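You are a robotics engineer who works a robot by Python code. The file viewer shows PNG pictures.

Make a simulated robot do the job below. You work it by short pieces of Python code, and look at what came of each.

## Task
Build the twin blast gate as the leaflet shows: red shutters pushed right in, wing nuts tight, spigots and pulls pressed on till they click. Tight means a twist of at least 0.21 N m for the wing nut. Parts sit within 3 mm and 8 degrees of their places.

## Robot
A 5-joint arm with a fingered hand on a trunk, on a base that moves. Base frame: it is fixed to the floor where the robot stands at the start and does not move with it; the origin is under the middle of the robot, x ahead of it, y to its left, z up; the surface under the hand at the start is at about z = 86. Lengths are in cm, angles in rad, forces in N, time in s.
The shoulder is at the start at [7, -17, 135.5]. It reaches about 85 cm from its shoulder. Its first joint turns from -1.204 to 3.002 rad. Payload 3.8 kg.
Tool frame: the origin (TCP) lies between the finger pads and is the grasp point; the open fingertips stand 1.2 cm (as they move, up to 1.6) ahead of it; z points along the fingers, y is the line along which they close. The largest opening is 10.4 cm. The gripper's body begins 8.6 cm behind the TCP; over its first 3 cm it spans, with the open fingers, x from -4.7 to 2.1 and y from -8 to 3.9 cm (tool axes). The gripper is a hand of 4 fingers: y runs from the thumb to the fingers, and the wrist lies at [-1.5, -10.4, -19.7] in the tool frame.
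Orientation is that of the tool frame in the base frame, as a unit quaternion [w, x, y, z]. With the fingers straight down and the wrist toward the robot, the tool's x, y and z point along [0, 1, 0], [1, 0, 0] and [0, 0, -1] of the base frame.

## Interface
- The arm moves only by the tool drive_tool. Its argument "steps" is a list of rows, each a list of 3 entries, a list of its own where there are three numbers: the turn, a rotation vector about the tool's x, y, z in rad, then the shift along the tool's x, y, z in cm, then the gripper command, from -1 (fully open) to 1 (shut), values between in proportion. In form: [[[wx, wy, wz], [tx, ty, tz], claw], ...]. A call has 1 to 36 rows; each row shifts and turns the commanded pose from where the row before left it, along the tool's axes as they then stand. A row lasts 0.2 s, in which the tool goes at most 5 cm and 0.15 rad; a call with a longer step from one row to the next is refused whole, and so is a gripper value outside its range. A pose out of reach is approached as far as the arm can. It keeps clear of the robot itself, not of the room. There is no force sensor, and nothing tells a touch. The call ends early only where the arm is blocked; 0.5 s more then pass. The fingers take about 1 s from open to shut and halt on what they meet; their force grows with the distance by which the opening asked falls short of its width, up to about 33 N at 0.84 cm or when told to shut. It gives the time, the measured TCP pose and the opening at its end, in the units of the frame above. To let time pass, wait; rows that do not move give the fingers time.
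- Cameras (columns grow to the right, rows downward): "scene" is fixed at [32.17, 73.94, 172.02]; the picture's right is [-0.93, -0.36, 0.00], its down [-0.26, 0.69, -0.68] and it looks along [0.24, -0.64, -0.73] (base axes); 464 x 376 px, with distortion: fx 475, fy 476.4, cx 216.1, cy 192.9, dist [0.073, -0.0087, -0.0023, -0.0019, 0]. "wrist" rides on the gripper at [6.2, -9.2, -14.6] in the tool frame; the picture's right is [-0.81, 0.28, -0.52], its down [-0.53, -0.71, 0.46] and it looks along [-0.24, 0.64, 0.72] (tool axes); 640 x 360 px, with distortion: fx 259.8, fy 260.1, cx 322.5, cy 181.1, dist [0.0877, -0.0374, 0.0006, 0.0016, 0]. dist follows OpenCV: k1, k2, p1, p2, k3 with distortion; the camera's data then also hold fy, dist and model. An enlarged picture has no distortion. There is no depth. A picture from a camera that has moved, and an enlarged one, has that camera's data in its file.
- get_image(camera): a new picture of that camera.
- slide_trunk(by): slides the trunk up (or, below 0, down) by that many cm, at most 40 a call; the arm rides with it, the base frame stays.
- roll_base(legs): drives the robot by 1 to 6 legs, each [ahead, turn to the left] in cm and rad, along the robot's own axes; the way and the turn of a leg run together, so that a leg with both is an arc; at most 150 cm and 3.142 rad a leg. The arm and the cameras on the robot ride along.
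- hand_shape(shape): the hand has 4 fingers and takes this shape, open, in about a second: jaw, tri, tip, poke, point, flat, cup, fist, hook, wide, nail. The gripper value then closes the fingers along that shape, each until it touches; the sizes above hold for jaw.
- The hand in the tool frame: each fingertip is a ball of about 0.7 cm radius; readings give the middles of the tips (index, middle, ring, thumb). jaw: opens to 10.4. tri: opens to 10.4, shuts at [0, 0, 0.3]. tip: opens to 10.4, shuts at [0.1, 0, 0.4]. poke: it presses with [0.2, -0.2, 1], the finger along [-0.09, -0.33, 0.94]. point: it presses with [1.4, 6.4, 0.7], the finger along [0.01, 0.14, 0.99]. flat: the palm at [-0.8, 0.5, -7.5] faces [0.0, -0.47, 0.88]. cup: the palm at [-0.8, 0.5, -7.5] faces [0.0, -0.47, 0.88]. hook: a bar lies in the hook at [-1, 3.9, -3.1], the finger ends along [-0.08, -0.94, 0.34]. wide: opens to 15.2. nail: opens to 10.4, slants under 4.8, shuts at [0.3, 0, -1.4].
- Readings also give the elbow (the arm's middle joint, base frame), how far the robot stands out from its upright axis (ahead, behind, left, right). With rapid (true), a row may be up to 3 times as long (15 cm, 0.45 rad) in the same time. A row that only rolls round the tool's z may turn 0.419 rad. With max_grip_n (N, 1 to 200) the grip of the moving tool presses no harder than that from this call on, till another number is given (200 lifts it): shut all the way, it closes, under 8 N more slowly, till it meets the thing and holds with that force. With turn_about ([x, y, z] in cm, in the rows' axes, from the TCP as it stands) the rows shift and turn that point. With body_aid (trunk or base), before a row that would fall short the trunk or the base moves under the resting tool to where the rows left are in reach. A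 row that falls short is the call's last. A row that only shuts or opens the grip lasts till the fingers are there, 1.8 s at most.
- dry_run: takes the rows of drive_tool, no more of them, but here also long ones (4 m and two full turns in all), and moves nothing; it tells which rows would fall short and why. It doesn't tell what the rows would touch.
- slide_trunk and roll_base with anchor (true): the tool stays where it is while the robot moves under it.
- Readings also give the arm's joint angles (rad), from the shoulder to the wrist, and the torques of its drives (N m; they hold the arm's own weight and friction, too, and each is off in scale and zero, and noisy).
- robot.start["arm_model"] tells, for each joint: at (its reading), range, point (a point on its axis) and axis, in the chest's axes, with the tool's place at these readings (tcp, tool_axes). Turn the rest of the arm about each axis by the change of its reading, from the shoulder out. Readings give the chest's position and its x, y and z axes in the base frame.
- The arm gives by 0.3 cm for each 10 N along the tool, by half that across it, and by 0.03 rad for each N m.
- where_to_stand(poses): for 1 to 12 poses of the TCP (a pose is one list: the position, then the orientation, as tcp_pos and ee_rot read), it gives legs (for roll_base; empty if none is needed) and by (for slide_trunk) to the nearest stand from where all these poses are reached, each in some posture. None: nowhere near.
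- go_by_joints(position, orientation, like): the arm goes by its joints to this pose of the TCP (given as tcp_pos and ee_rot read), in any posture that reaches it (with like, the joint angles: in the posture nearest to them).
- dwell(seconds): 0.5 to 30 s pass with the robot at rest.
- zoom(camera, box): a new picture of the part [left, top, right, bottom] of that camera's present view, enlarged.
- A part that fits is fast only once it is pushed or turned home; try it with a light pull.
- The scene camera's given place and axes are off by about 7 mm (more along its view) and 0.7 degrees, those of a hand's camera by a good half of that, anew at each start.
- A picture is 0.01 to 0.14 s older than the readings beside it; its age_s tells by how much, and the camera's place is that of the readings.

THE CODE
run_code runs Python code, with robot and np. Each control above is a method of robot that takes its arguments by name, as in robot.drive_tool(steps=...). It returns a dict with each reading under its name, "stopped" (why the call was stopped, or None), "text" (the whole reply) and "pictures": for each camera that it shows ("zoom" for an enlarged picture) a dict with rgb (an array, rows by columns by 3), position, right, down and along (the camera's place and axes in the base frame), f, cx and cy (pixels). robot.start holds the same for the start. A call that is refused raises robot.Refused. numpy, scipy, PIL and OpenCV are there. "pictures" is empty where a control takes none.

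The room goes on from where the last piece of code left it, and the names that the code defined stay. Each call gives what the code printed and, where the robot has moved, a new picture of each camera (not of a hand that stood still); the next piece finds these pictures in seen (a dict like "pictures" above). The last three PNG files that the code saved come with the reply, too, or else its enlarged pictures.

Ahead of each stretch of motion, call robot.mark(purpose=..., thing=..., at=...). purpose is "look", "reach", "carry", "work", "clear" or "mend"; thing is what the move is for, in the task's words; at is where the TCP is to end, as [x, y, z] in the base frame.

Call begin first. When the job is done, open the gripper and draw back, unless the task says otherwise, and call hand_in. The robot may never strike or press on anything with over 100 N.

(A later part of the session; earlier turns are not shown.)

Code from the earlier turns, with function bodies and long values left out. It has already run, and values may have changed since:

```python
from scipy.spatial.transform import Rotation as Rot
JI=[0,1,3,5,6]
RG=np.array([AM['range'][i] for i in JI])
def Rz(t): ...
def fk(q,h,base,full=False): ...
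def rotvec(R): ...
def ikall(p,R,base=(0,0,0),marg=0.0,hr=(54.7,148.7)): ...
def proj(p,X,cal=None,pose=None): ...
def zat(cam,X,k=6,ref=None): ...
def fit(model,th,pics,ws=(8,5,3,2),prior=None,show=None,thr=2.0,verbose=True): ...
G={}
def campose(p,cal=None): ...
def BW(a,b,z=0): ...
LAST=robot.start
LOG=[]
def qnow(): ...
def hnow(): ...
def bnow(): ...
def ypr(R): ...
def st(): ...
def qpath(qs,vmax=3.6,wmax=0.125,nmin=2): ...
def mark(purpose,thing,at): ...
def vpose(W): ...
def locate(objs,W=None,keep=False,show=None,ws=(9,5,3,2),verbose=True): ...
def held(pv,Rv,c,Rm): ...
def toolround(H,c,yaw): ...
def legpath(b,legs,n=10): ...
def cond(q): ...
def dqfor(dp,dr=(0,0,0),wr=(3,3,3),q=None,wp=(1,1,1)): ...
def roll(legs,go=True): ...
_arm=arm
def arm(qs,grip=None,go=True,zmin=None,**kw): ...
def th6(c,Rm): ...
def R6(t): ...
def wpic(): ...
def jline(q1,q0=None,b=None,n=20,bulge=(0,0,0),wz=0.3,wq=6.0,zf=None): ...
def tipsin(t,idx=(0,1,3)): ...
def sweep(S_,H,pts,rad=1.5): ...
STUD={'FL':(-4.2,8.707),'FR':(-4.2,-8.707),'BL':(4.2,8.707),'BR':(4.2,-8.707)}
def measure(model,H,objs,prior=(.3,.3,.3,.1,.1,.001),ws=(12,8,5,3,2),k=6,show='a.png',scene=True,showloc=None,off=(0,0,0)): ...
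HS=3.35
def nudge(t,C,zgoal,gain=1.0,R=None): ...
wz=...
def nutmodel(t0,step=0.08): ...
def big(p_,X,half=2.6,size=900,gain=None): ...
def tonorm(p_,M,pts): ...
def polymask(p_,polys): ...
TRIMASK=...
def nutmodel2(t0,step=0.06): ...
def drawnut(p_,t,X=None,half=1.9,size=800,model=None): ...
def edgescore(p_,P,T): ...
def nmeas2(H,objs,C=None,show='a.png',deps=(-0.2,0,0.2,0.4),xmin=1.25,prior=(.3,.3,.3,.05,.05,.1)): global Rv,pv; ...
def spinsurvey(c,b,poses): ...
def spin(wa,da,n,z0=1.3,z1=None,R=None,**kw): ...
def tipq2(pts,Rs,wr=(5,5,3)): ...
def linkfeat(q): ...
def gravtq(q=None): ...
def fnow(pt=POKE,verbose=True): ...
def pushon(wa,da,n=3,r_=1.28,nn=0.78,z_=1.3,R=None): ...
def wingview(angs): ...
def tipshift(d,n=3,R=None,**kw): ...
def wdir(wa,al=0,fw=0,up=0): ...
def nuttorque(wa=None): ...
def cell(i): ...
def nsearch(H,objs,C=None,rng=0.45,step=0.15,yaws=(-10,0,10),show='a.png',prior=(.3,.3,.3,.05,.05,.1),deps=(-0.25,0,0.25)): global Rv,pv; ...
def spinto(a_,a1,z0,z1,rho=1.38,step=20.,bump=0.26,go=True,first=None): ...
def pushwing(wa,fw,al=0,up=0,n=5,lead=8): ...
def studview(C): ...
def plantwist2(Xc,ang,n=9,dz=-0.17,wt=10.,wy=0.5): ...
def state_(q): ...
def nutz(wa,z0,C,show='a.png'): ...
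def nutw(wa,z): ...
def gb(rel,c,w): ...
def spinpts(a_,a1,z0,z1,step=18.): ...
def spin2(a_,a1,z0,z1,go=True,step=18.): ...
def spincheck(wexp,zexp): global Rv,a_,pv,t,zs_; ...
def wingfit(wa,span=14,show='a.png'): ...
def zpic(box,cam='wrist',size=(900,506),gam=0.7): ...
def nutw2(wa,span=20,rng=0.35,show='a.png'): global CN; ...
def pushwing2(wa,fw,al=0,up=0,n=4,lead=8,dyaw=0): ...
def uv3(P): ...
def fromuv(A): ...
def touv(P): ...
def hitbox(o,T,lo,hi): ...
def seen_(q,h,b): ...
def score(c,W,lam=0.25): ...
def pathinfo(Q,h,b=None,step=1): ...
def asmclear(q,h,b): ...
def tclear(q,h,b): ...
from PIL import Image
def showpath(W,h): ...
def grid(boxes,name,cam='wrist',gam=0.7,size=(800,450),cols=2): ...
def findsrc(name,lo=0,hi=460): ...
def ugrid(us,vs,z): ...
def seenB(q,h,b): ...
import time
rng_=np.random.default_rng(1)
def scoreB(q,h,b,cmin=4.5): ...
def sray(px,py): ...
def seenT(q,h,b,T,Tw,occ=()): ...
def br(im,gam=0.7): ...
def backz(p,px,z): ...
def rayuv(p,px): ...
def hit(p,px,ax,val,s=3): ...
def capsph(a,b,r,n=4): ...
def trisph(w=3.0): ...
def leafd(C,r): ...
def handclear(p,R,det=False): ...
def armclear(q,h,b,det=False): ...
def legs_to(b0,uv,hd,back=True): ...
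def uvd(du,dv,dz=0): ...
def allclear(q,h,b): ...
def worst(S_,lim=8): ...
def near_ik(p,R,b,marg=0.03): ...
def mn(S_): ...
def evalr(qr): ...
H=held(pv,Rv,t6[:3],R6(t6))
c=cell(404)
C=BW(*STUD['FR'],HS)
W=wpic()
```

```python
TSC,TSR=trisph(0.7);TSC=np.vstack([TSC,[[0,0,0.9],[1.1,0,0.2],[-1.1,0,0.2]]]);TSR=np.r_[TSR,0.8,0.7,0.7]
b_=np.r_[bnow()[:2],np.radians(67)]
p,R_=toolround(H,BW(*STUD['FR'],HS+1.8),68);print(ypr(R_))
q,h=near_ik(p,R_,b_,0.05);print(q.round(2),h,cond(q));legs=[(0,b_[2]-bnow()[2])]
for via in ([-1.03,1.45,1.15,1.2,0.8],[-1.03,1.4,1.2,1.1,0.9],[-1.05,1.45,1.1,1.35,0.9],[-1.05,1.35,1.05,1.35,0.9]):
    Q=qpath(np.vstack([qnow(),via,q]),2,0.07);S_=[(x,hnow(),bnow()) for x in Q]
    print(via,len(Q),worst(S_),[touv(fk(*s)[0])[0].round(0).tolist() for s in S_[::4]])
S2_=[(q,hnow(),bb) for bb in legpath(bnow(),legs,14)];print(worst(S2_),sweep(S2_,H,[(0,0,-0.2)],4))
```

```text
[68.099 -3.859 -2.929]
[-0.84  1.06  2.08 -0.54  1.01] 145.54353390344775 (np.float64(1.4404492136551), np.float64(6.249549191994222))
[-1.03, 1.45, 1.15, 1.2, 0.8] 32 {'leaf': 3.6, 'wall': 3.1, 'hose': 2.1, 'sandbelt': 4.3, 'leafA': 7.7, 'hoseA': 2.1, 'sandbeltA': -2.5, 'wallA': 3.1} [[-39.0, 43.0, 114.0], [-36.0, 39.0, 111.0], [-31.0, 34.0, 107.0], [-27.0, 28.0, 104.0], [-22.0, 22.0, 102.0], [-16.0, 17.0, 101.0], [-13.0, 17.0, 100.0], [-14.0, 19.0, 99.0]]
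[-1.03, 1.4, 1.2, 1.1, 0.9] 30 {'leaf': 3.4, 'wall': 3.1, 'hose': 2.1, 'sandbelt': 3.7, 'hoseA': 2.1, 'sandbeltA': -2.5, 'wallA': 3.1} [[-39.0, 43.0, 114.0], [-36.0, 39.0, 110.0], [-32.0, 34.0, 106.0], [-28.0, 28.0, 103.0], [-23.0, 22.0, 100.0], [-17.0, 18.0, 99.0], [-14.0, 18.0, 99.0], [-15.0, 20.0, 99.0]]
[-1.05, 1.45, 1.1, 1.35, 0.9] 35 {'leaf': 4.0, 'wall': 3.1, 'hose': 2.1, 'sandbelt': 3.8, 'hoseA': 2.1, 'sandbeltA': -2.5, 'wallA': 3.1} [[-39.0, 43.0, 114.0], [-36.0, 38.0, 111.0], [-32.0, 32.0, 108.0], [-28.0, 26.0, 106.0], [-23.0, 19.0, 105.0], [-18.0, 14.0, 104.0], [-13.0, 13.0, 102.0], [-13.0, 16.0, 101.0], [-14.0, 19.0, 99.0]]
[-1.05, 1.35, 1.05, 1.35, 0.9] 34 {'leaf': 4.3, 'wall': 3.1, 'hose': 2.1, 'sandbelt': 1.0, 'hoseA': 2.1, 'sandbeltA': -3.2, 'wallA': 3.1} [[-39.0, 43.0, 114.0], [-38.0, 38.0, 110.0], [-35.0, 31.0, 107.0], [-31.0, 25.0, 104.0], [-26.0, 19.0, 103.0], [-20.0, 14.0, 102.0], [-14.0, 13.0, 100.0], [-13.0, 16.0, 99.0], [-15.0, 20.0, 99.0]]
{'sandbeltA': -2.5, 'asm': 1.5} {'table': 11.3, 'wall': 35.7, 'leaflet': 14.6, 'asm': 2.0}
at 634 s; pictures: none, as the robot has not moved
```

```python
b0=bnow();h_=hnow();BP=legpath(b0,legs,6);q00=qnow()
def mnx(S_,skip=()): return min(min(v+(2.0 if k.startswith(('hose','wall')) else 0) for k,v in allclear(*s).items() if k not in skip) for s in S_)
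def evalr(qr):
    if np.any(qr<RG[:,0]+0.04) or np.any(qr>RG[:,1]-0.04): return -9,0,0,0
    a=mnx([(qr,h_,b) for b in BP])
    r_=mnx([(q00*(1-t)+qr*t,h_,b0) for t in np.linspace(0.15,1,7)])
    c=mnx([(qr*(1-t)+q*t,h_,b_) for t in np.linspace(0.1,0.8,8)])
    L=np.linalg.norm(qr-q00)+np.linalg.norm(q-qr)
    return min(a,6)+2*min(r_,4)+min(c,3)-2*L,a,r_,c
qr=np.array([-1.05,1.55,1.15,1.2,0.8]);sc=evalr(qr);t_=time.time();it=0
while time.time()-t_<20:
    it+=1;sg=0.12*max(0.15,1-(time.time()-t_)/20)
    a_=qr+rng_.normal(0,sg,5)*(rng_.random(5)<0.5);s2=evalr(a_)
    if s2[0]>sc[0]: qr,sc=a_,s2
print(it,qr.round(2),np.round(sc,1))
Q=qpath(np.vstack([q00,qr]),2,0.07);print('retract',worst([(x,h_,b0) for x in Q]),touv(fk(qr,h_,b0)[0]).round(0))
print('turn',worst([(qr,h_,b) for b in legpath(b0,legs,16)]),touv(fk(qr,h_,b_)[0]).round(0))
Q=qpath(np.vstack([qr,q]),2,0.07);S_=[(x,h_,b_) for x in Q];print('reach',worst(S_),sweep(S_,H,[(0,0,-0.2)],4),[touv(fk(*s)[0])[0].round(0).tolist() for s in S_[::3]])
```

```text
1113 [-1.1   1.59  1.75  1.37  1.02] [10.4  6.1  4.   3. ]
retract {'leaf': 4.0, 'wall': 3.1, 'hose': 2.1, 'sandbelt': 4.7, 'leafA': 6.3, 'hoseA': 2.1, 'sandbeltA': 2.8, 'wallA': 3.1} [[-21.   6. 116.]]
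turn {'sandbeltA': 6.1} [[ -8.   2. 116.]]
reach {'asm': 1.5} {'table': 11.3, 'wall': 43.2, 'leaflet': 21.2, 'asm': 2.0} [[-8.0, 2.0, 116.0], [-6.0, 2.0, 114.0], [-4.0, 2.0, 110.0], [-1.0, 3.0, 107.0], [1.0, 4.0, 105.0], [2.0, 6.0, 103.0], [3.0, 8.0, 101.0], [3.0, 10.0, 100.0], [3.0, 12.0, 99.0]]
at 634 s; pictures: none, as the robot has not moved
```

```python
qr=np.array([-1.08,1.57,1.65,1.2,1.0])
a_=worst([(x,h_,b0) for x in qpath(np.vstack([q00,qr]),2,0.07)]);b2=worst([(qr,h_,b) for b in legpath(b0,legs,16)]);print(a_,b2,touv(fk(qr,h_,b0)[0]).round(0))
assert min(a_.values())>2 and min(b2.values())>4
mark('carry','fourth wing nut',p-[0,0,2.3])
_arm(qr,None,True,vmax=3.0,wmax=0.11);st()
roll(legs)
q,h=near_ik(p,R_,bnow(),0.05);Q=qpath(np.vstack([qnow(),q]),2,0.07);S_=[(x,hnow(),bnow()) for x in Q];sw=sweep(S_,H,[(0,0,-0.2)],4);print(sw,h)
assert sw['asm']>1.2
arm(q,vmax=3.0,wmax=0.11);st()
LM=['asm5','tailR','tailL','board','pull2']
pv,Rv=locate(LM+['sFR'],show='b.png')
```

```text
{'leaf': 3.6, 'wall': 3.1, 'hose': 2.1, 'sandbelt': 4.7, 'leafA': 6.3, 'hoseA': 2.1, 'sandbeltA': 2.8, 'wallA': 3.1} {'sandbeltA': 5.8} [[-20.  12. 111.]]
t 637.7 tcp [ 34.42 -33.74 111.5 ] ypr [ 98.269 -31.352  32.078] w 0.65 q [-1.07   1.567  1.649  1.206  1.014] h 146.81 base [ -2.53  -26.43   43.221] moderr [-0.055 -0.043  0.076] [ 0.001 -0.    -0.001] tq [3.93 6.56 0.88 0.79 0.28]
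{'table': 11.4, 'wall': 43.2, 'leaflet': 21.3, 'asm': 2.2} 145.39068273553795
t 642.9 tcp [ 42.46 -12.8   98.78] ypr [68.063 -3.938 -2.855] w 0.66 q [-0.84   1.068  2.08  -0.541  1.023] h 146.79 base [ -2.51  -26.35   66.971] moderr [-0.039  0.008  0.015] [0.    0.001 0.   ] tq [0.28 7.3  3.65 0.29 0.28]
vis [ 42.387 -12.885  98.792] [68.084 -3.942 -2.848] adj [ 0.844 -2.286  1.28  -0.202  0.086 -0.034] n [('asm5', 117), ('tailR', 86), ('tailL', 84), ('board', 170), ('pull2', 60), ('sFR', 24)] med 0.29 inl 0.94
at 643 s; pictures: scene, wrist, b.png
```

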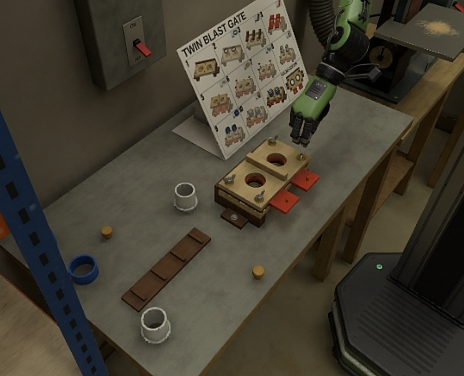

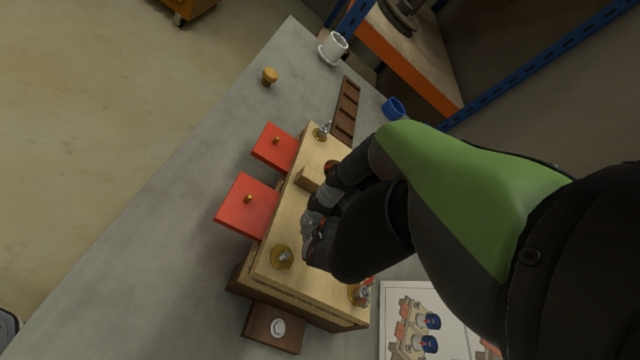

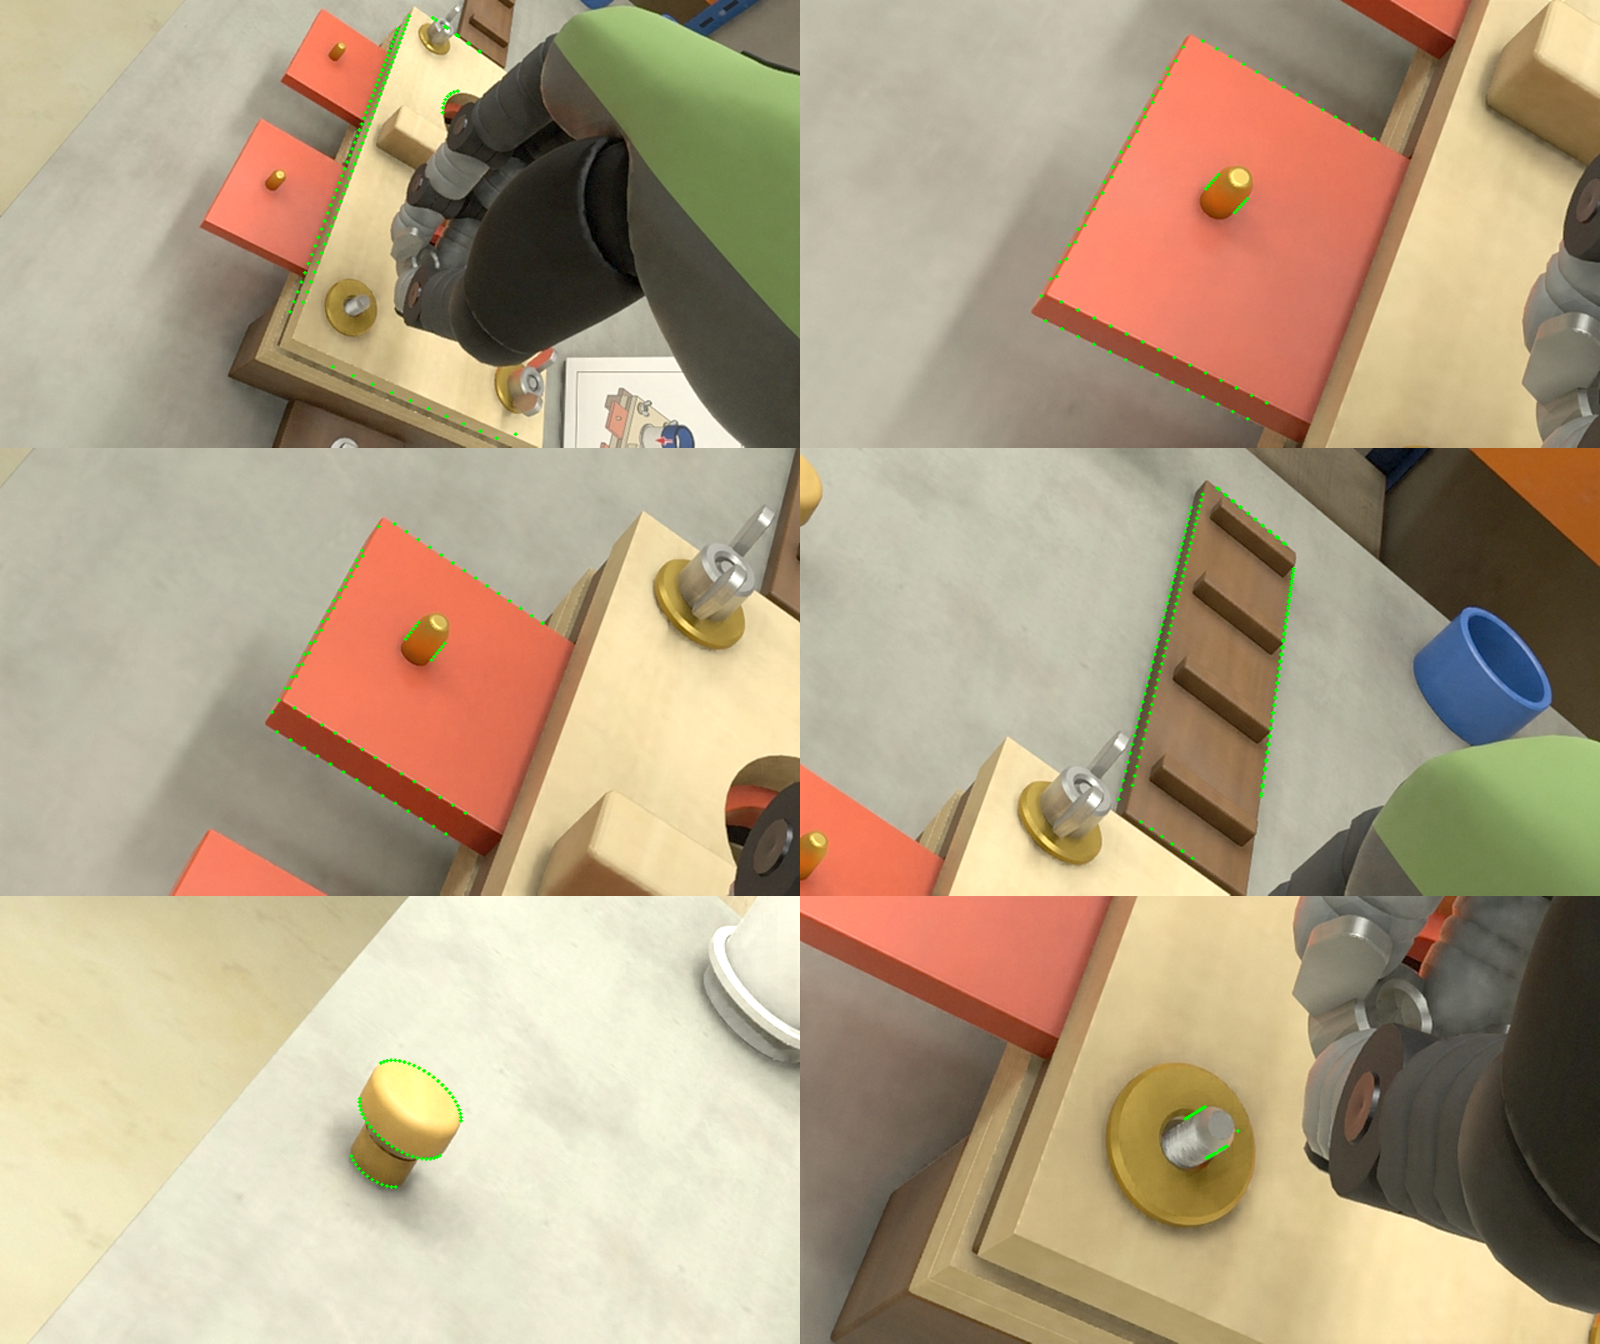

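```python
t=th6(pv+Rv@H[0],Rv@H[1]);X=t[:3]+[0,0,0.9];W=locate.W
pw=wz(W,X,6);S_=zat('scene',X,6);pw.pop('mask',None)
Image.fromarray(np.hstack([drawnut(pw,t,half=2.3,model=nutmodel),drawnut(S_,t,half=3.2,model=nutmodel)])).save('b.png')
print(np.array(LAST['fingertips']))
t,H2=nsearch(H,LM+['sFR'],C,yaws=(-15,-5,5))
```

```text
[[ 0.9   0.94  0.38]
 [-0.73  0.98  0.34]
 [-2.52 -0.47 -6.5 ]
 [-0.05 -0.97  0.2 ]]
coarse -0.0 -0.2 -15
scores [(np.float64(6.43), -0.25), (np.float64(10.01), 0.1), (np.float64(8.5), 0.3)]
tilt [-3.6  5. ] wing -18.6 rel tool 3.4 ('off', array([-0.05 ,  0.007,  3.093])) H [-0.032  0.004  1.483]
tips in part frame [[-1.03, 0.85, 1.09], [0.58, 0.77, 1.35], [-0.21, -1.13, 1.13]]
at 643 s; pictures: b.png, a.png
```

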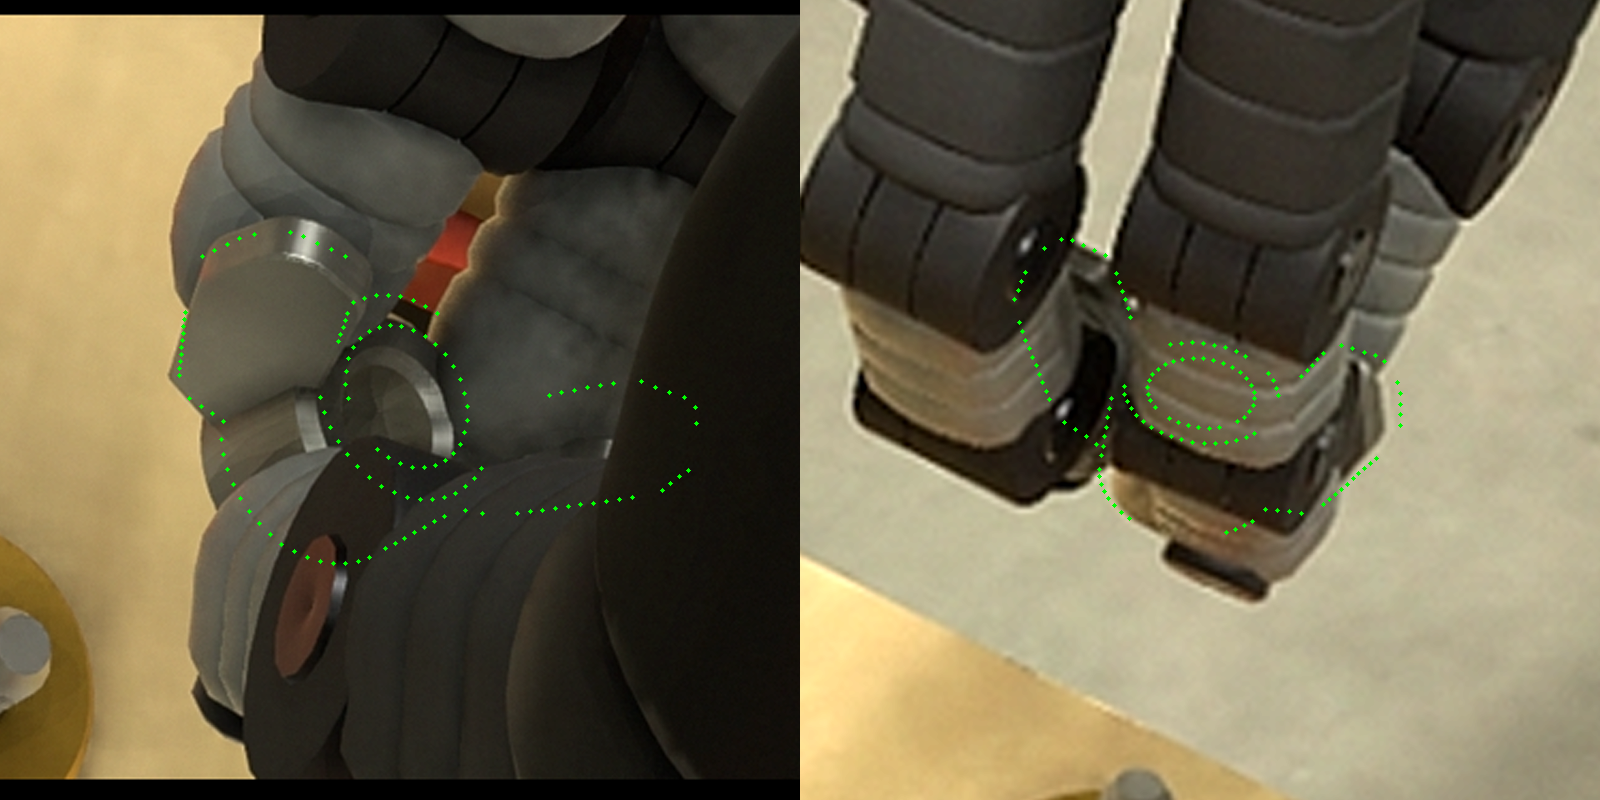

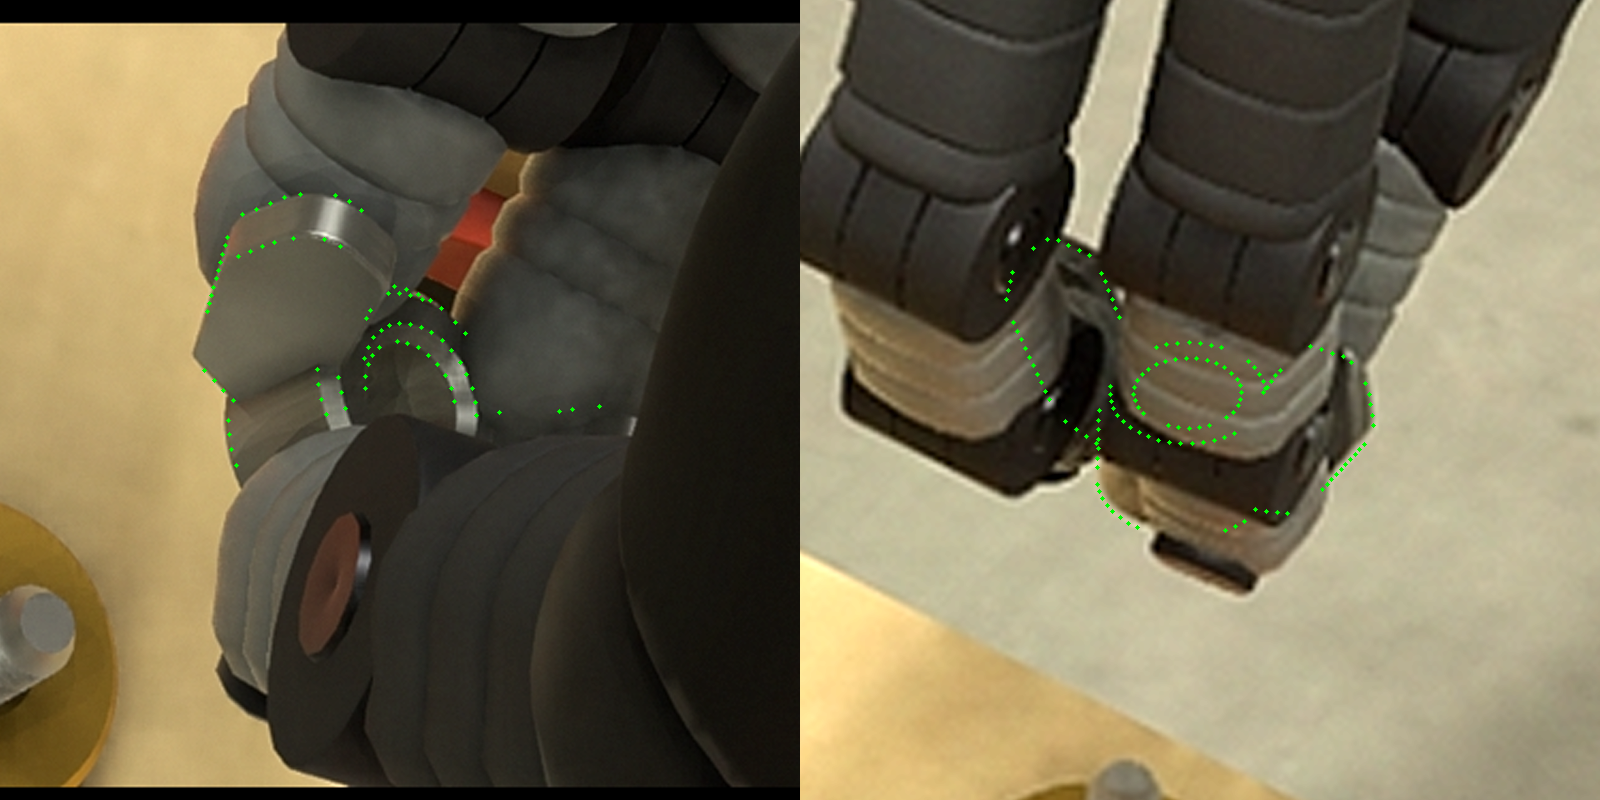

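```python
for dt in ((0,0),(0.07,0),(-0.07,0),(0,0.07),(0,-0.07)):
    Rm=Rot.from_rotvec([dt[0],dt[1],0]).as_matrix()@R6(t);c0=t[:3]+R6(t)@[0,0,1.0]-Rm@[0,0,1.0]
    tt,HH=nmeas2(held(pv,Rv,c0,Rm),LM+['sFR'],C,deps=(-0.1,0,0.1),show=None,prior=(.3,.3,.3,.1,.1,.1))
t,H2=nmeas2(H2,LM+['sFR'],C,deps=(-0.1,0,0.1),show='b.png',prior=(.3,.3,.3,.1,.1,.1))
studview(C)
```

```text
scores [(np.float64(8.8), 0.01), (np.float64(8.85), 0.01), (np.float64(8.8), 0.01)]
tilt [-3.2  5. ] wing -18.5 rel tool 3.4 ('off', array([-0.043,  0.017,  3.085])) H [-0.037  0.012  1.49 ]
tips in part frame [[-1.03, 0.85, 1.09], [0.57, 0.77, 1.35], [-0.22, -1.13, 1.14]]
scores [(np.float64(9.08), -0.01), (np.float64(9.08), -0.01), (np.float64(9.08), -0.01)]
tilt [-3.3  4.9] wing -18.6 rel tool 3.3 ('off', array([-0.044,  0.013,  3.089])) H [-0.038  0.01   1.487]
tips in part frame [[-1.04, 0.84, 1.09], [0.57, 0.77, 1.35], [-0.21, -1.13, 1.14]]
scores [(np.float64(9.73), 0.03), (np.float64(9.74), 0.03), (np.float64(9.74), 0.03)]
tilt [-3.3  4.9] wing -18.5 rel tool 3.4 ('off', array([-0.046,  0.012,  3.09 ])) H [-0.036  0.007  1.484]
tips in part frame [[-1.03, 0.85, 1.09], [0.58, 0.77, 1.34], [-0.21, -1.13, 1.13]]
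scores [(np.float64(8.67), 0.06), (np.float64(8.65), 0.07), (np.float64(8.65), 0.07)]
tilt [-3.3  4.9] wing -18.6 rel tool 3.3 ('off', array([-0.041,  0.018,  3.082])) H [-0.039  0.014  1.494]
tips in part frame [[-1.04, 0.84, 1.09], [0.57, 0.77, 1.35], [-0.22, -1.13, 1.14]]
scores [(np.float64(8.92), -0.04), (np.float64(8.92), -0.04), (np.float64(8.92), -0.04)]
tilt [-3.3  4.9] wing -18.7 rel tool 3.3 ('off', array([-0.047,  0.006,  3.095])) H [-0.035  0.004  1.483]
tips in part frame [[-1.03, 0.85, 1.09], [0.58, 0.78, 1.34], [-0.21, -1.13, 1.13]]
scores [(np.float64(8.89), 0.02), (np.float64(8.92), 0.01), (np.float64(8.89), 0.02)]
tilt [-3.3  5. ] wing -18.5 rel tool 3.4 ('off', array([-0.044,  0.017,  3.083])) H [-0.036  0.013  1.493]
tips in part frame [[-1.03, 0.84, 1.09], [0.57, 0.77, 1.35], [-0.22, -1.13, 1.14]]
at 643 s; pictures: b.png, a.png
```

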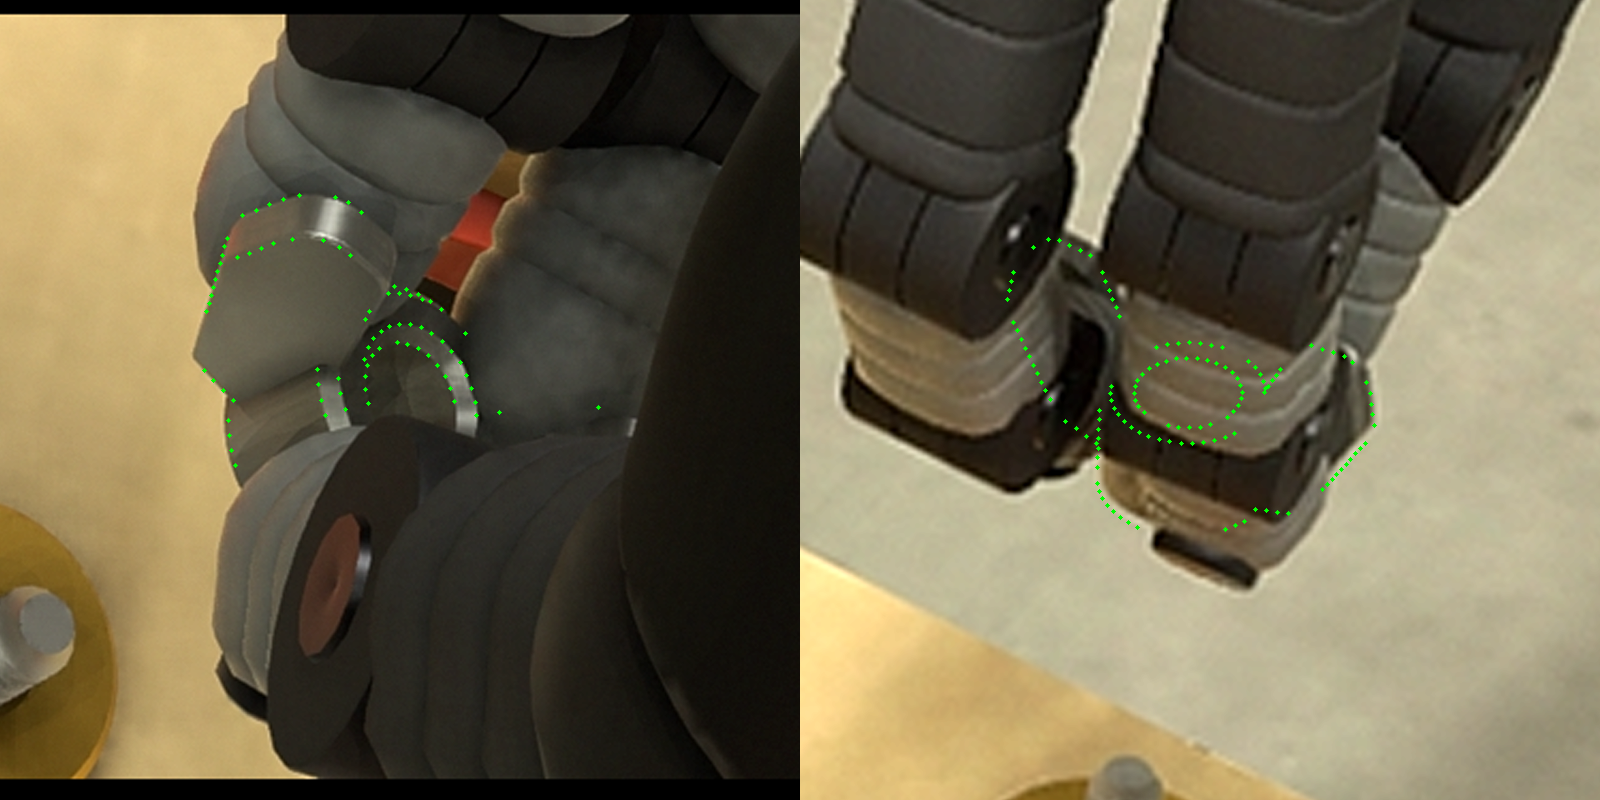

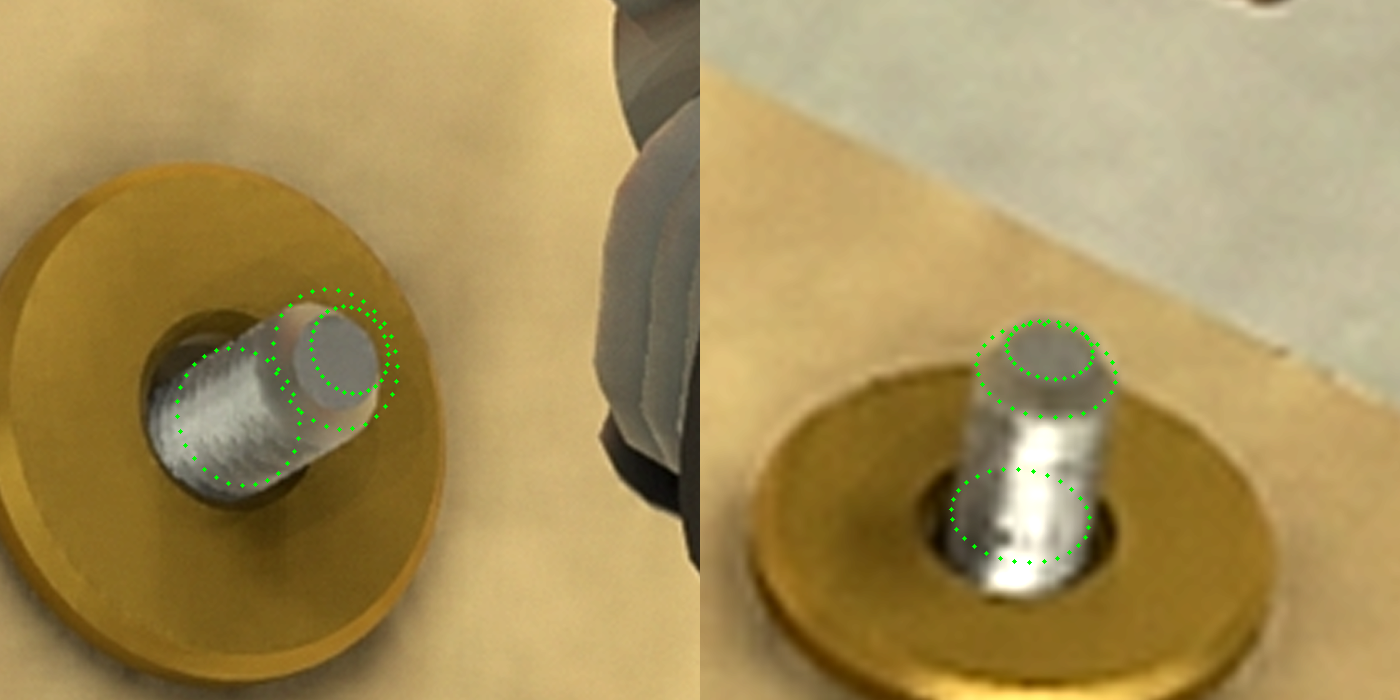

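```python
H=H2
def pickpx(p_,X,half,size,px,z):
    _,M_=big(p_,X,half,size);uv=np.linalg.solve(M_[:,:2],np.array(px,float)-M_[:,2]);return backz(p_,uv,z)
Cw=pickpx(wz(locate.W,C,6),C,1.5,700,(335,360),C[2]);print(Cw-C)
Cw=C+0.8*(Cw-C)
def armdz(p,R):
    q,ep,er=dqfor(np.r_[(p-pv)[:2],0],rotvec(R@Rv.T),wr=(30,30,30),wp=(1,1,0.003));return q,-ep[2],p[2]-(pv[2]-ep[2])
for yw in (62,68,74,80):
    p,R_=toolround(H,Cw+[0,0,0.8],yw);q,a_,d_=armdz(p,R_);print(yw,ypr(R_).round(1),q.round(2),'arm dz %.2f trunk %.2f'%(a_,d_),np.round(cond(q),1))
```

```text
[-0.07  -0.049  0.   ]
62 [62.5 -7.5 -7.7] [-0.33  0.35  1.08 -0.01  0.28] arm dz -23.16 trunk 20.85 [ 3.1 16.8]
68 [68.5 -7.5 -7.7] [-0.68  0.68  1.84 -0.41  0.57] arm dz -7.37 trunk 5.06 [2.4 8.1]
74 [74.5 -7.5 -7.7] [-0.77  0.86  1.96 -0.41  0.69] arm dz -3.47 trunk 1.16 [1.6 5.7]
80 [80.5 -7.5 -7.7] [-0.83  0.98  1.98 -0.34  0.73] arm dz -1.93 trunk -0.38 [1.2 4.6]
at 643 s; pictures: 3032_zoom.png
```

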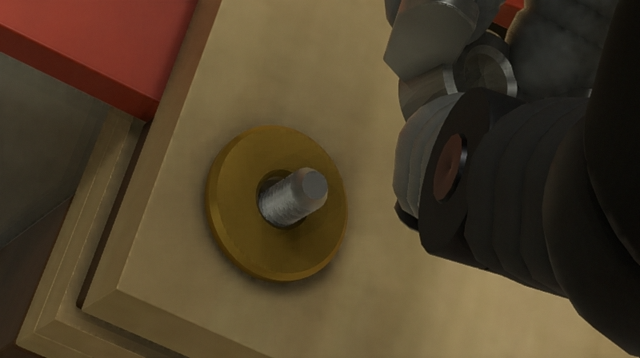

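```python
p,R_=toolround(H,Cw+[0,0,1.2],82);q,a_,d_=armdz(p,R_);print(q.round(2),a_,d_)
off=pv-fk(qnow(),hnow(),bnow())[0];Q=jline(q,n=6,wz=0.5)
zz_=[(fk(x,hnow(),bnow())[0]+off+fk(x,hnow(),bnow())[1]@H[0]-Cw) for x in Q];print(np.round(zz_,2).tolist())
assert min(z[2] for z in zz_)>1.0
arm(Q,nmin=4);st()
t,H=nmeas2(H,LM+['sFR'],Cw,deps=(-0.1,0,0.1),prior=(.3,.3,.3,.1,.1,.1))
Image.fromarray(big(wz(locate.W,Cw,6),Cw+[0,0,0.8],2.5,900)[0]).save('b.png')
```

```text
[-0.84  1.01  1.98 -0.31  0.74] -1.5974786776329921 -0.3104087238657911
[[0.02, 0.05, 2.8], [0.01, 0.04, 2.53], [0.01, 0.03, 2.26], [0.01, 0.02, 2.01], [0.0, 0.01, 1.75], [0.0, -0.0, 1.51]]
t 644.0 tcp [ 42.29 -13.05  97.15] ypr [82.327 -7.53  -7.662] w 0.52 q [-0.84   1.009  1.981 -0.312  0.735] h 146.79 base [ -2.53  -26.37   66.971] moderr [-0.056 -0.014  0.031] [ 0.001  0.001 -0.001] tq [0.24 7.84 3.34 0.55 0.25]
scores [(np.float64(8.17), -0.28), (np.float64(8.18), -0.29), (np.float64(8.16), -0.28)]
tilt [2.1 3.2] wing -7.0 rel tool 0.7 ('off', array([-0.147, -0.168,  1.613])) H [ 0.101 -0.119  1.273]
tips in part frame [[-0.94, 1.0, 0.82], [0.86, 0.94, 1.13], [-0.07, -0.95, 0.85]]
at 644 s; pictures: scene, wrist, a.png, b.png
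```

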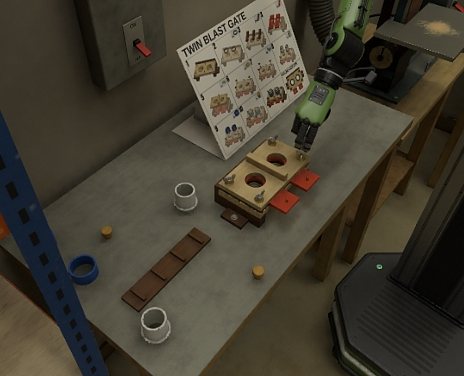

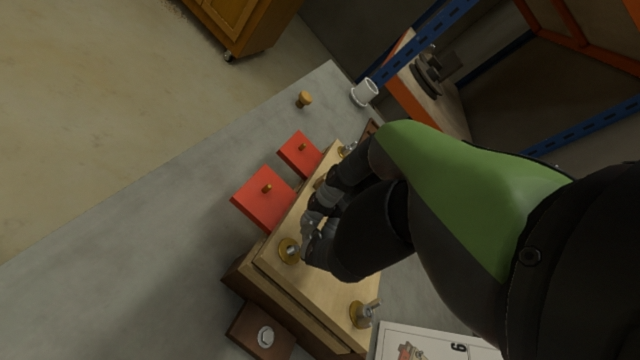

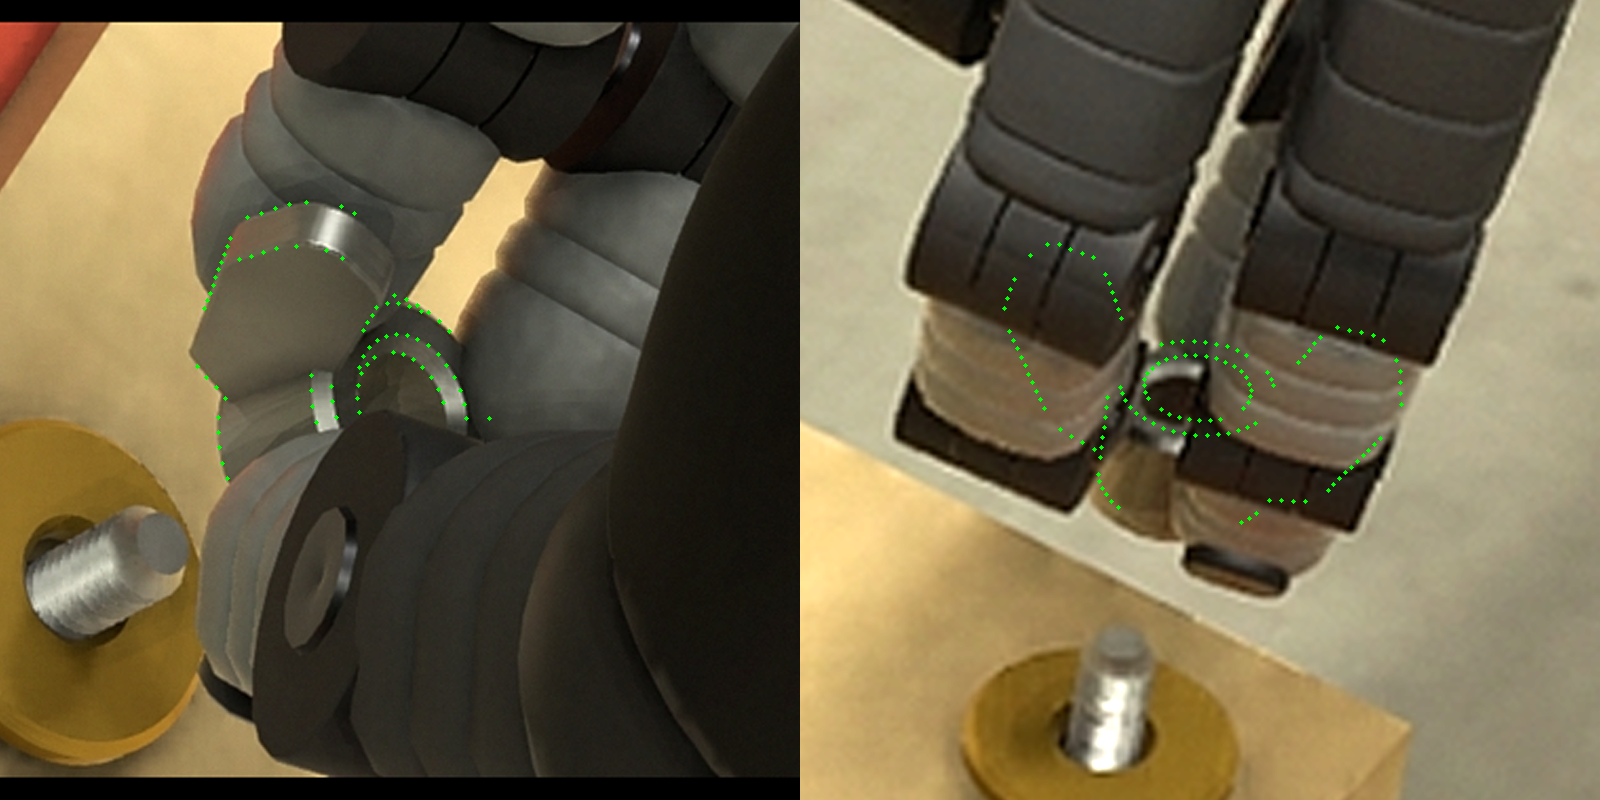

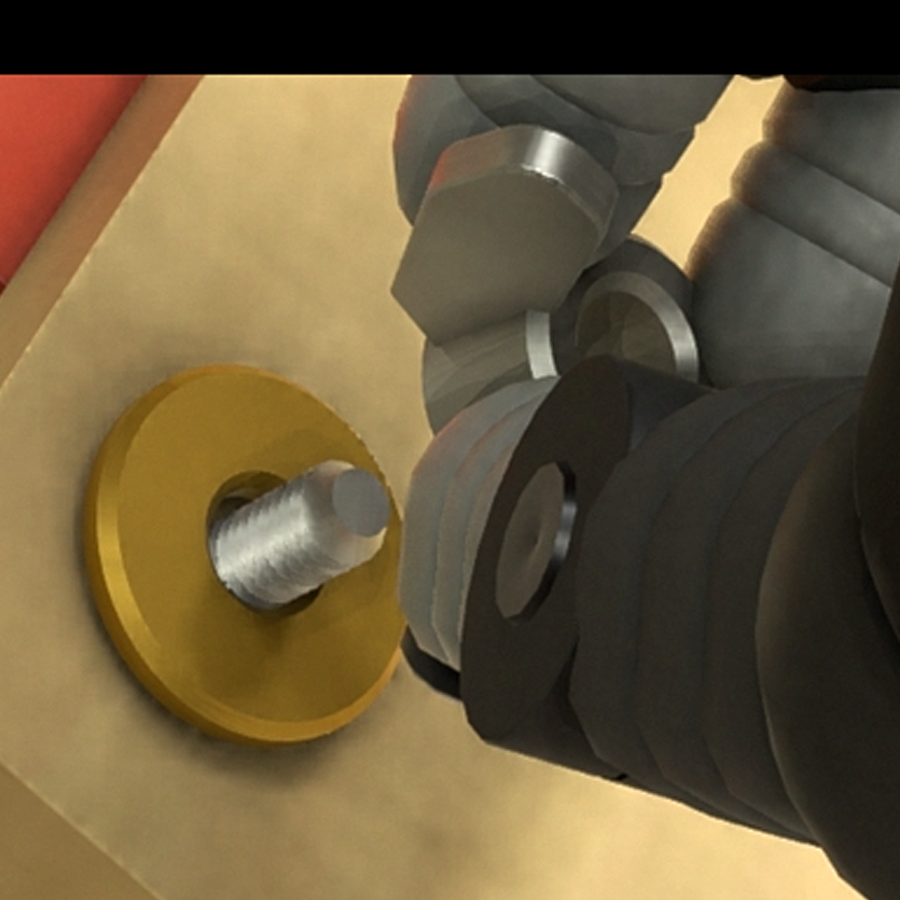

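```python
pw,S_=measure.pics
_,M_=big(S_,t[:3]+[0,0,0.9],3.2,800)
SM4=[tonorm(S_,M_,[(345,350),(398,350),(396,445),(372,455),(366,555),(290,555),(290,490),(312,440),(325,410)])]
print(findsrc('polymask',0,445),findsrc('tonorm',0,445),findsrc('nutmodel2',0,445),findsrc('edges',0,445))
```

```text
(290, "def polymask(p_,polys):\n    m=np.ones(p_['rgb'].shape[:2],'uint8')\n    for pl in polys: cv2.fillPoly(m,[np.round(pl*p_['f']+[p_['cx'],p_['cy']]).astype('int32')],0)\n    return m.astype(bool)") (290, "def tonorm(p_,M,pts):\n    uv=(np.array(pts,float)-M[:,2])/M[0,0];return np.c_[(uv[:,0]-p_['cx'])/p_['f'],(uv[:,1]-p_['cy'])/p_['f']]") (291, 'def nutmodel2(t0,step=0.06):\n    memo={}\n    def m(th,o,k):\n        key=tuple(np.round(o,0))\n        if key not in memo: memo[key]=nutpts2(R6(t0).T@(o-t0[:3]),step)\n        P,T=memo[key];R=R6(th);return P@R.T+th[:3],T@R.T\n    return m') (14, "def edges(p,P,T,w,thr=2.0):\n    if 'g' not in p: p['g']=gaussian_filter(255*(p['rgb']/255.)**0.7,(0.8,0.8,0))\n    uv=proj(p,P);t=proj(p,P+0.01*T)-uv;t/=np.linalg.norm(t,axis=1)[:,None]+1e-12;nn=np.c_[-t[:,1],t[:,0]]\n    s=np.arange(-w-1,w+1.01,0.25);prof=0\n    for k in(-1.5,0,1.5):\n        Q=uv[:,None]+s[None,:,None]*nn[:,None]+k*t[:,None]\n        prof=prof+np.stack([map_coordinates(p['g'][:,:,c],[Q[...,1],Q[...,0]],order=1,mode='nearest') for c in range(3)],-1)/3\n    G=np.linalg.norm(prof[:,4:]-prof[:,:-4],axis=2)/1.73;sc=s[2:-2]\n    pk=np.zeros_like(G,bool);pk[:,1:-1]=(G[:,1:-1]>=G[:,:-2])&(G[:,1:-1]>G[:,2:])\n    sco=np.where(pk,np.sqrt(G)*np.exp(-0.5*(sc/(0.8*w))**2)[None],0);i=np.clip(sco.argmax(1),1,len(sc)-2);ar=np.arange(len(i))\n    g0,gm,gp=G[ar,i],G[ar,i-1],G[ar,i+1];off=sc[i]+0.25*np.clip(0.5*(gm-gp)/(gm-2*g0+gp-1e-9),-1,1)\n    H,W=p['rgb'].shape[:2]\n    ok=(sco.max(1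)>0)&(g0>thr)&(uv[:,0]>2)&(uv[:,0]<W-3)&(uv[:,1]>2)&(uv[:,1]<H-3)\n    E=uv+off[:,None]*nn\n    if 'mask' in p: ok&=p['mask'][np.clip(uv[:,1].astype(int),0,H-1),np.clip(uv[:,0].astype(int),0,W-1)]\n    return E,nn,ok")
at 644 s; pictures: none, as the robot has not moved
```

```python
def nmeas3(H,objs,C,poly=None,deps=(0,0.15,0.3),show='a.png',prior=(.3,.3,.3,.08,.08,.1),box=None):
    global pv,Rv
    pv,Rv=locate(objs,verbose=False);W=locate.W;t=th6(pv+Rv@H[0],Rv@H[1]);X=t[:3]+[0,0,0.9];p_=wz(W,X,6);p_['mask']=polymask(p_,TRIMASK);S_=zat('scene',X,6)
    t=fit(nutmodel(t,0.06),t,[p_],ws=(8,5),prior=[.1,.1,.1,.03,.03,.1],verbose=False);t=fit(nutmodel2(t),t,[p_],ws=(4,3),prior=[.1,.1,.1,.05,.05,.1],verbose=False)
    o_=campose(p_)[0];ry=(X-o_)/np.linalg.norm(X-o_);t[:3]+=ry*((pv+Rv@H[0]-t[:3])@ry)
    sh=(proj(S_,pv)[0]-[S_['cx'],S_['cy']])/S_['f']
    S_['mask']=~polymask(S_,[poly+sh]);out=[]
    for d_ in deps:
        t0=t.copy();t0[:3]+=d_*ry;m2=nutmodel2(t0);m1=nutmodel(t0,0.03)
        m=lambda th,o,k:(m2 if o[2]<150 else m1)(th,o,k)
        t1=fit(m,t0,[p_,S_],ws=(4,3,2),prior=list(prior),verbose=False);P,T=m(t1,campose(S_)[0],0);uv=proj(S_,P).astype(int);k_=S_['mask'][uv[:,1],uv[:,0]]
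        out.append((edgescore(S_,P[k_],T[k_])+edgescore(p_,*m(t1,o_,0)),t1))
    print('scores',[(round(float(s),2),round(float((x[:3]-t[:3])@ry),2)) for s,x in out]);t=max(out,key=lambda x:x[0])[1];measure.pics=[p_,S_]
    if show: Image.fromarray(np.hstack([drawnut(p_,t,half=2.3),drawnut(S_,t,half=2.3,model=nutmodel)])).save(show)
    A=Rz(G['ba']).T;Hn=held(pv,Rv,t[:3],R6(t))
    print('tilt',np.degrees(A[:2,:2]@t[3:5]).round(1),'wing %.1f'%np.degrees(t[5]),'off',(A@(t[:3]-C)).round(3),'H',Hn[0].round(3));tipsin(t)
    return t,Hn
POLY4=SM4[0]-(proj(S_,pv)[0]-[S_['cx'],S_['cy']])/S_['f']
t,H=nmeas3(H,LM+['sFR'],Cw,POLY4)
Cw2=pickpx(wz(locate.W,Cw,6),Cw+[0,0,0.8],2.5,900,(361,502),C[2]);print(Cw2-C)
```

```text
scores [(8.06, 0.08), (9.06, 0.2), (8.9, 0.34)]
tilt [2.2 2.4] wing -7.1 off [-0.067 -0.115  1.553] H [ 0.025 -0.022  1.433]
tips in part frame [[-1.03, 0.89, 0.97], [0.78, 0.83, 1.25], [-0.16, -1.06, 0.98]]
[-0.056 -0.062  0.   ]
at 644 s; pictures: a.png
```

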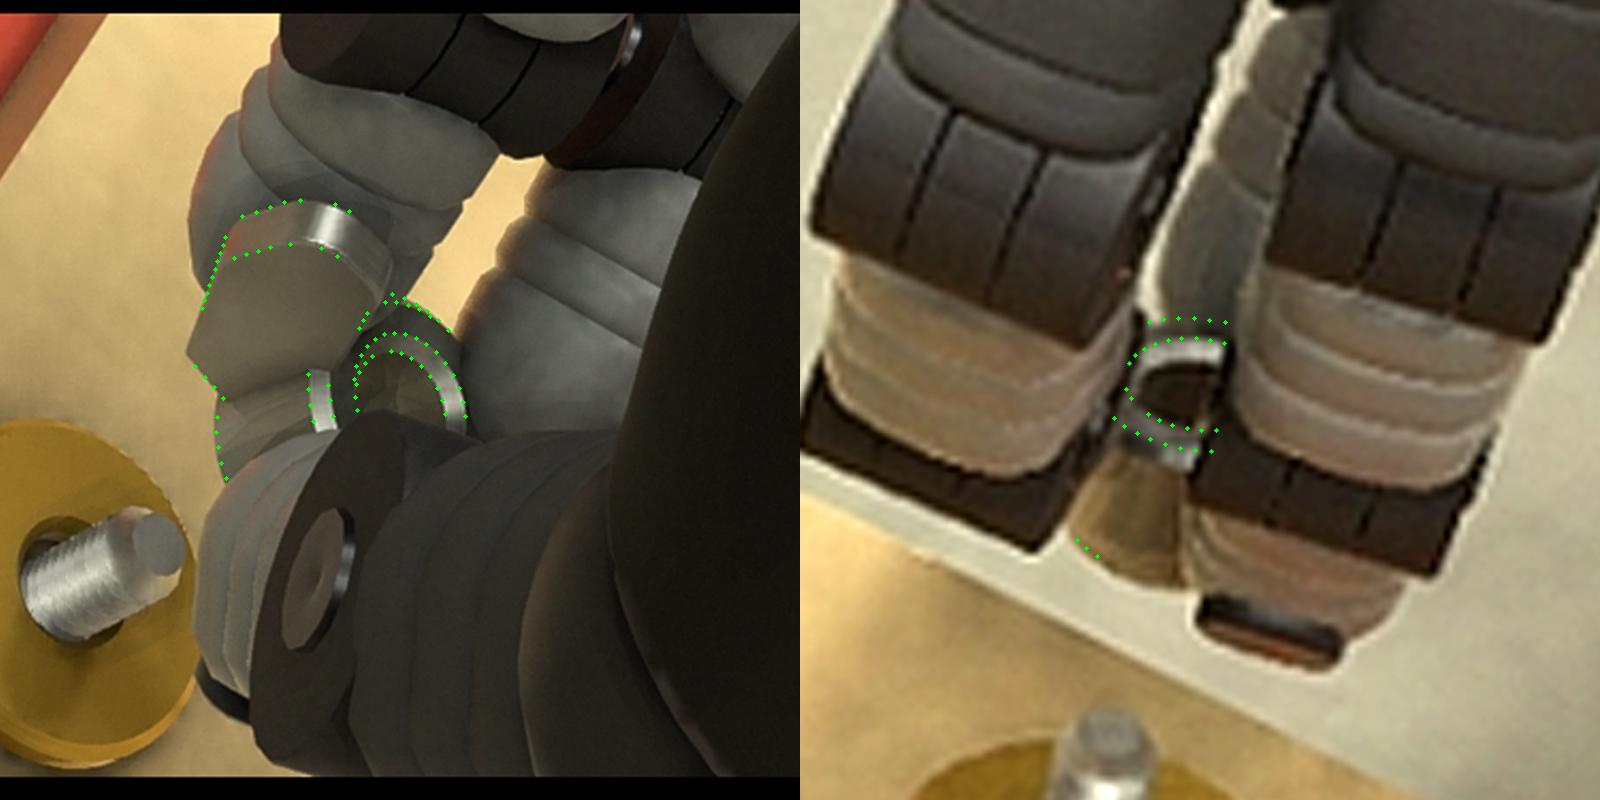

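```python
Cm=C+[-0.04,-0.035,0]
R_=Rot.from_rotvec(-0.8*np.r_[t[3:5],0]).as_matrix()@Rv
p=Cm+[0,0,0.25]-R_@H[0];q,a_,d_=armdz(p,R_);print(q.round(2),ypr(R_),a_,d_)
assert a_>-1.1 and hnow()+d_<146
nudge(t,Cm,0.25,0.95,R=R_)
t,H=nmeas3(H,LM,Cm,POLY4,deps=(-0.1,0,0.1))
```

```text
[-0.85  1.06  2.03 -0.4   0.76] [82.541 -5.469 -9.14 ] 1.0004173660464346 -2.303270280067693
t 646.0 tcp [ 42.54 -12.92  96.03] ypr [82.733 -5.537 -9.311] w 0.59 q [-0.848  1.056  2.033 -0.396  0.757] h 144.62 base [ -2.45  -26.32   66.971] moderr [-0.023 -0.128  0.063] [0.001 0.    0.002] tq [0.24 7.1  3.05 0.53 0.21]
scores [(8.68, 0.08), (8.68, 0.08), (8.68, 0.08)]
tilt [-1.7 -0.2] wing -6.3 off [0.026 0.041 0.26 ] H [-0.031 -0.002  1.501]
tips in part frame [[-1.08, 0.84, 1.07], [0.72, 0.75, 1.34], [-0.29, -1.17, 1.13]]
at 646 s; pictures: scene, wrist, a.png
```

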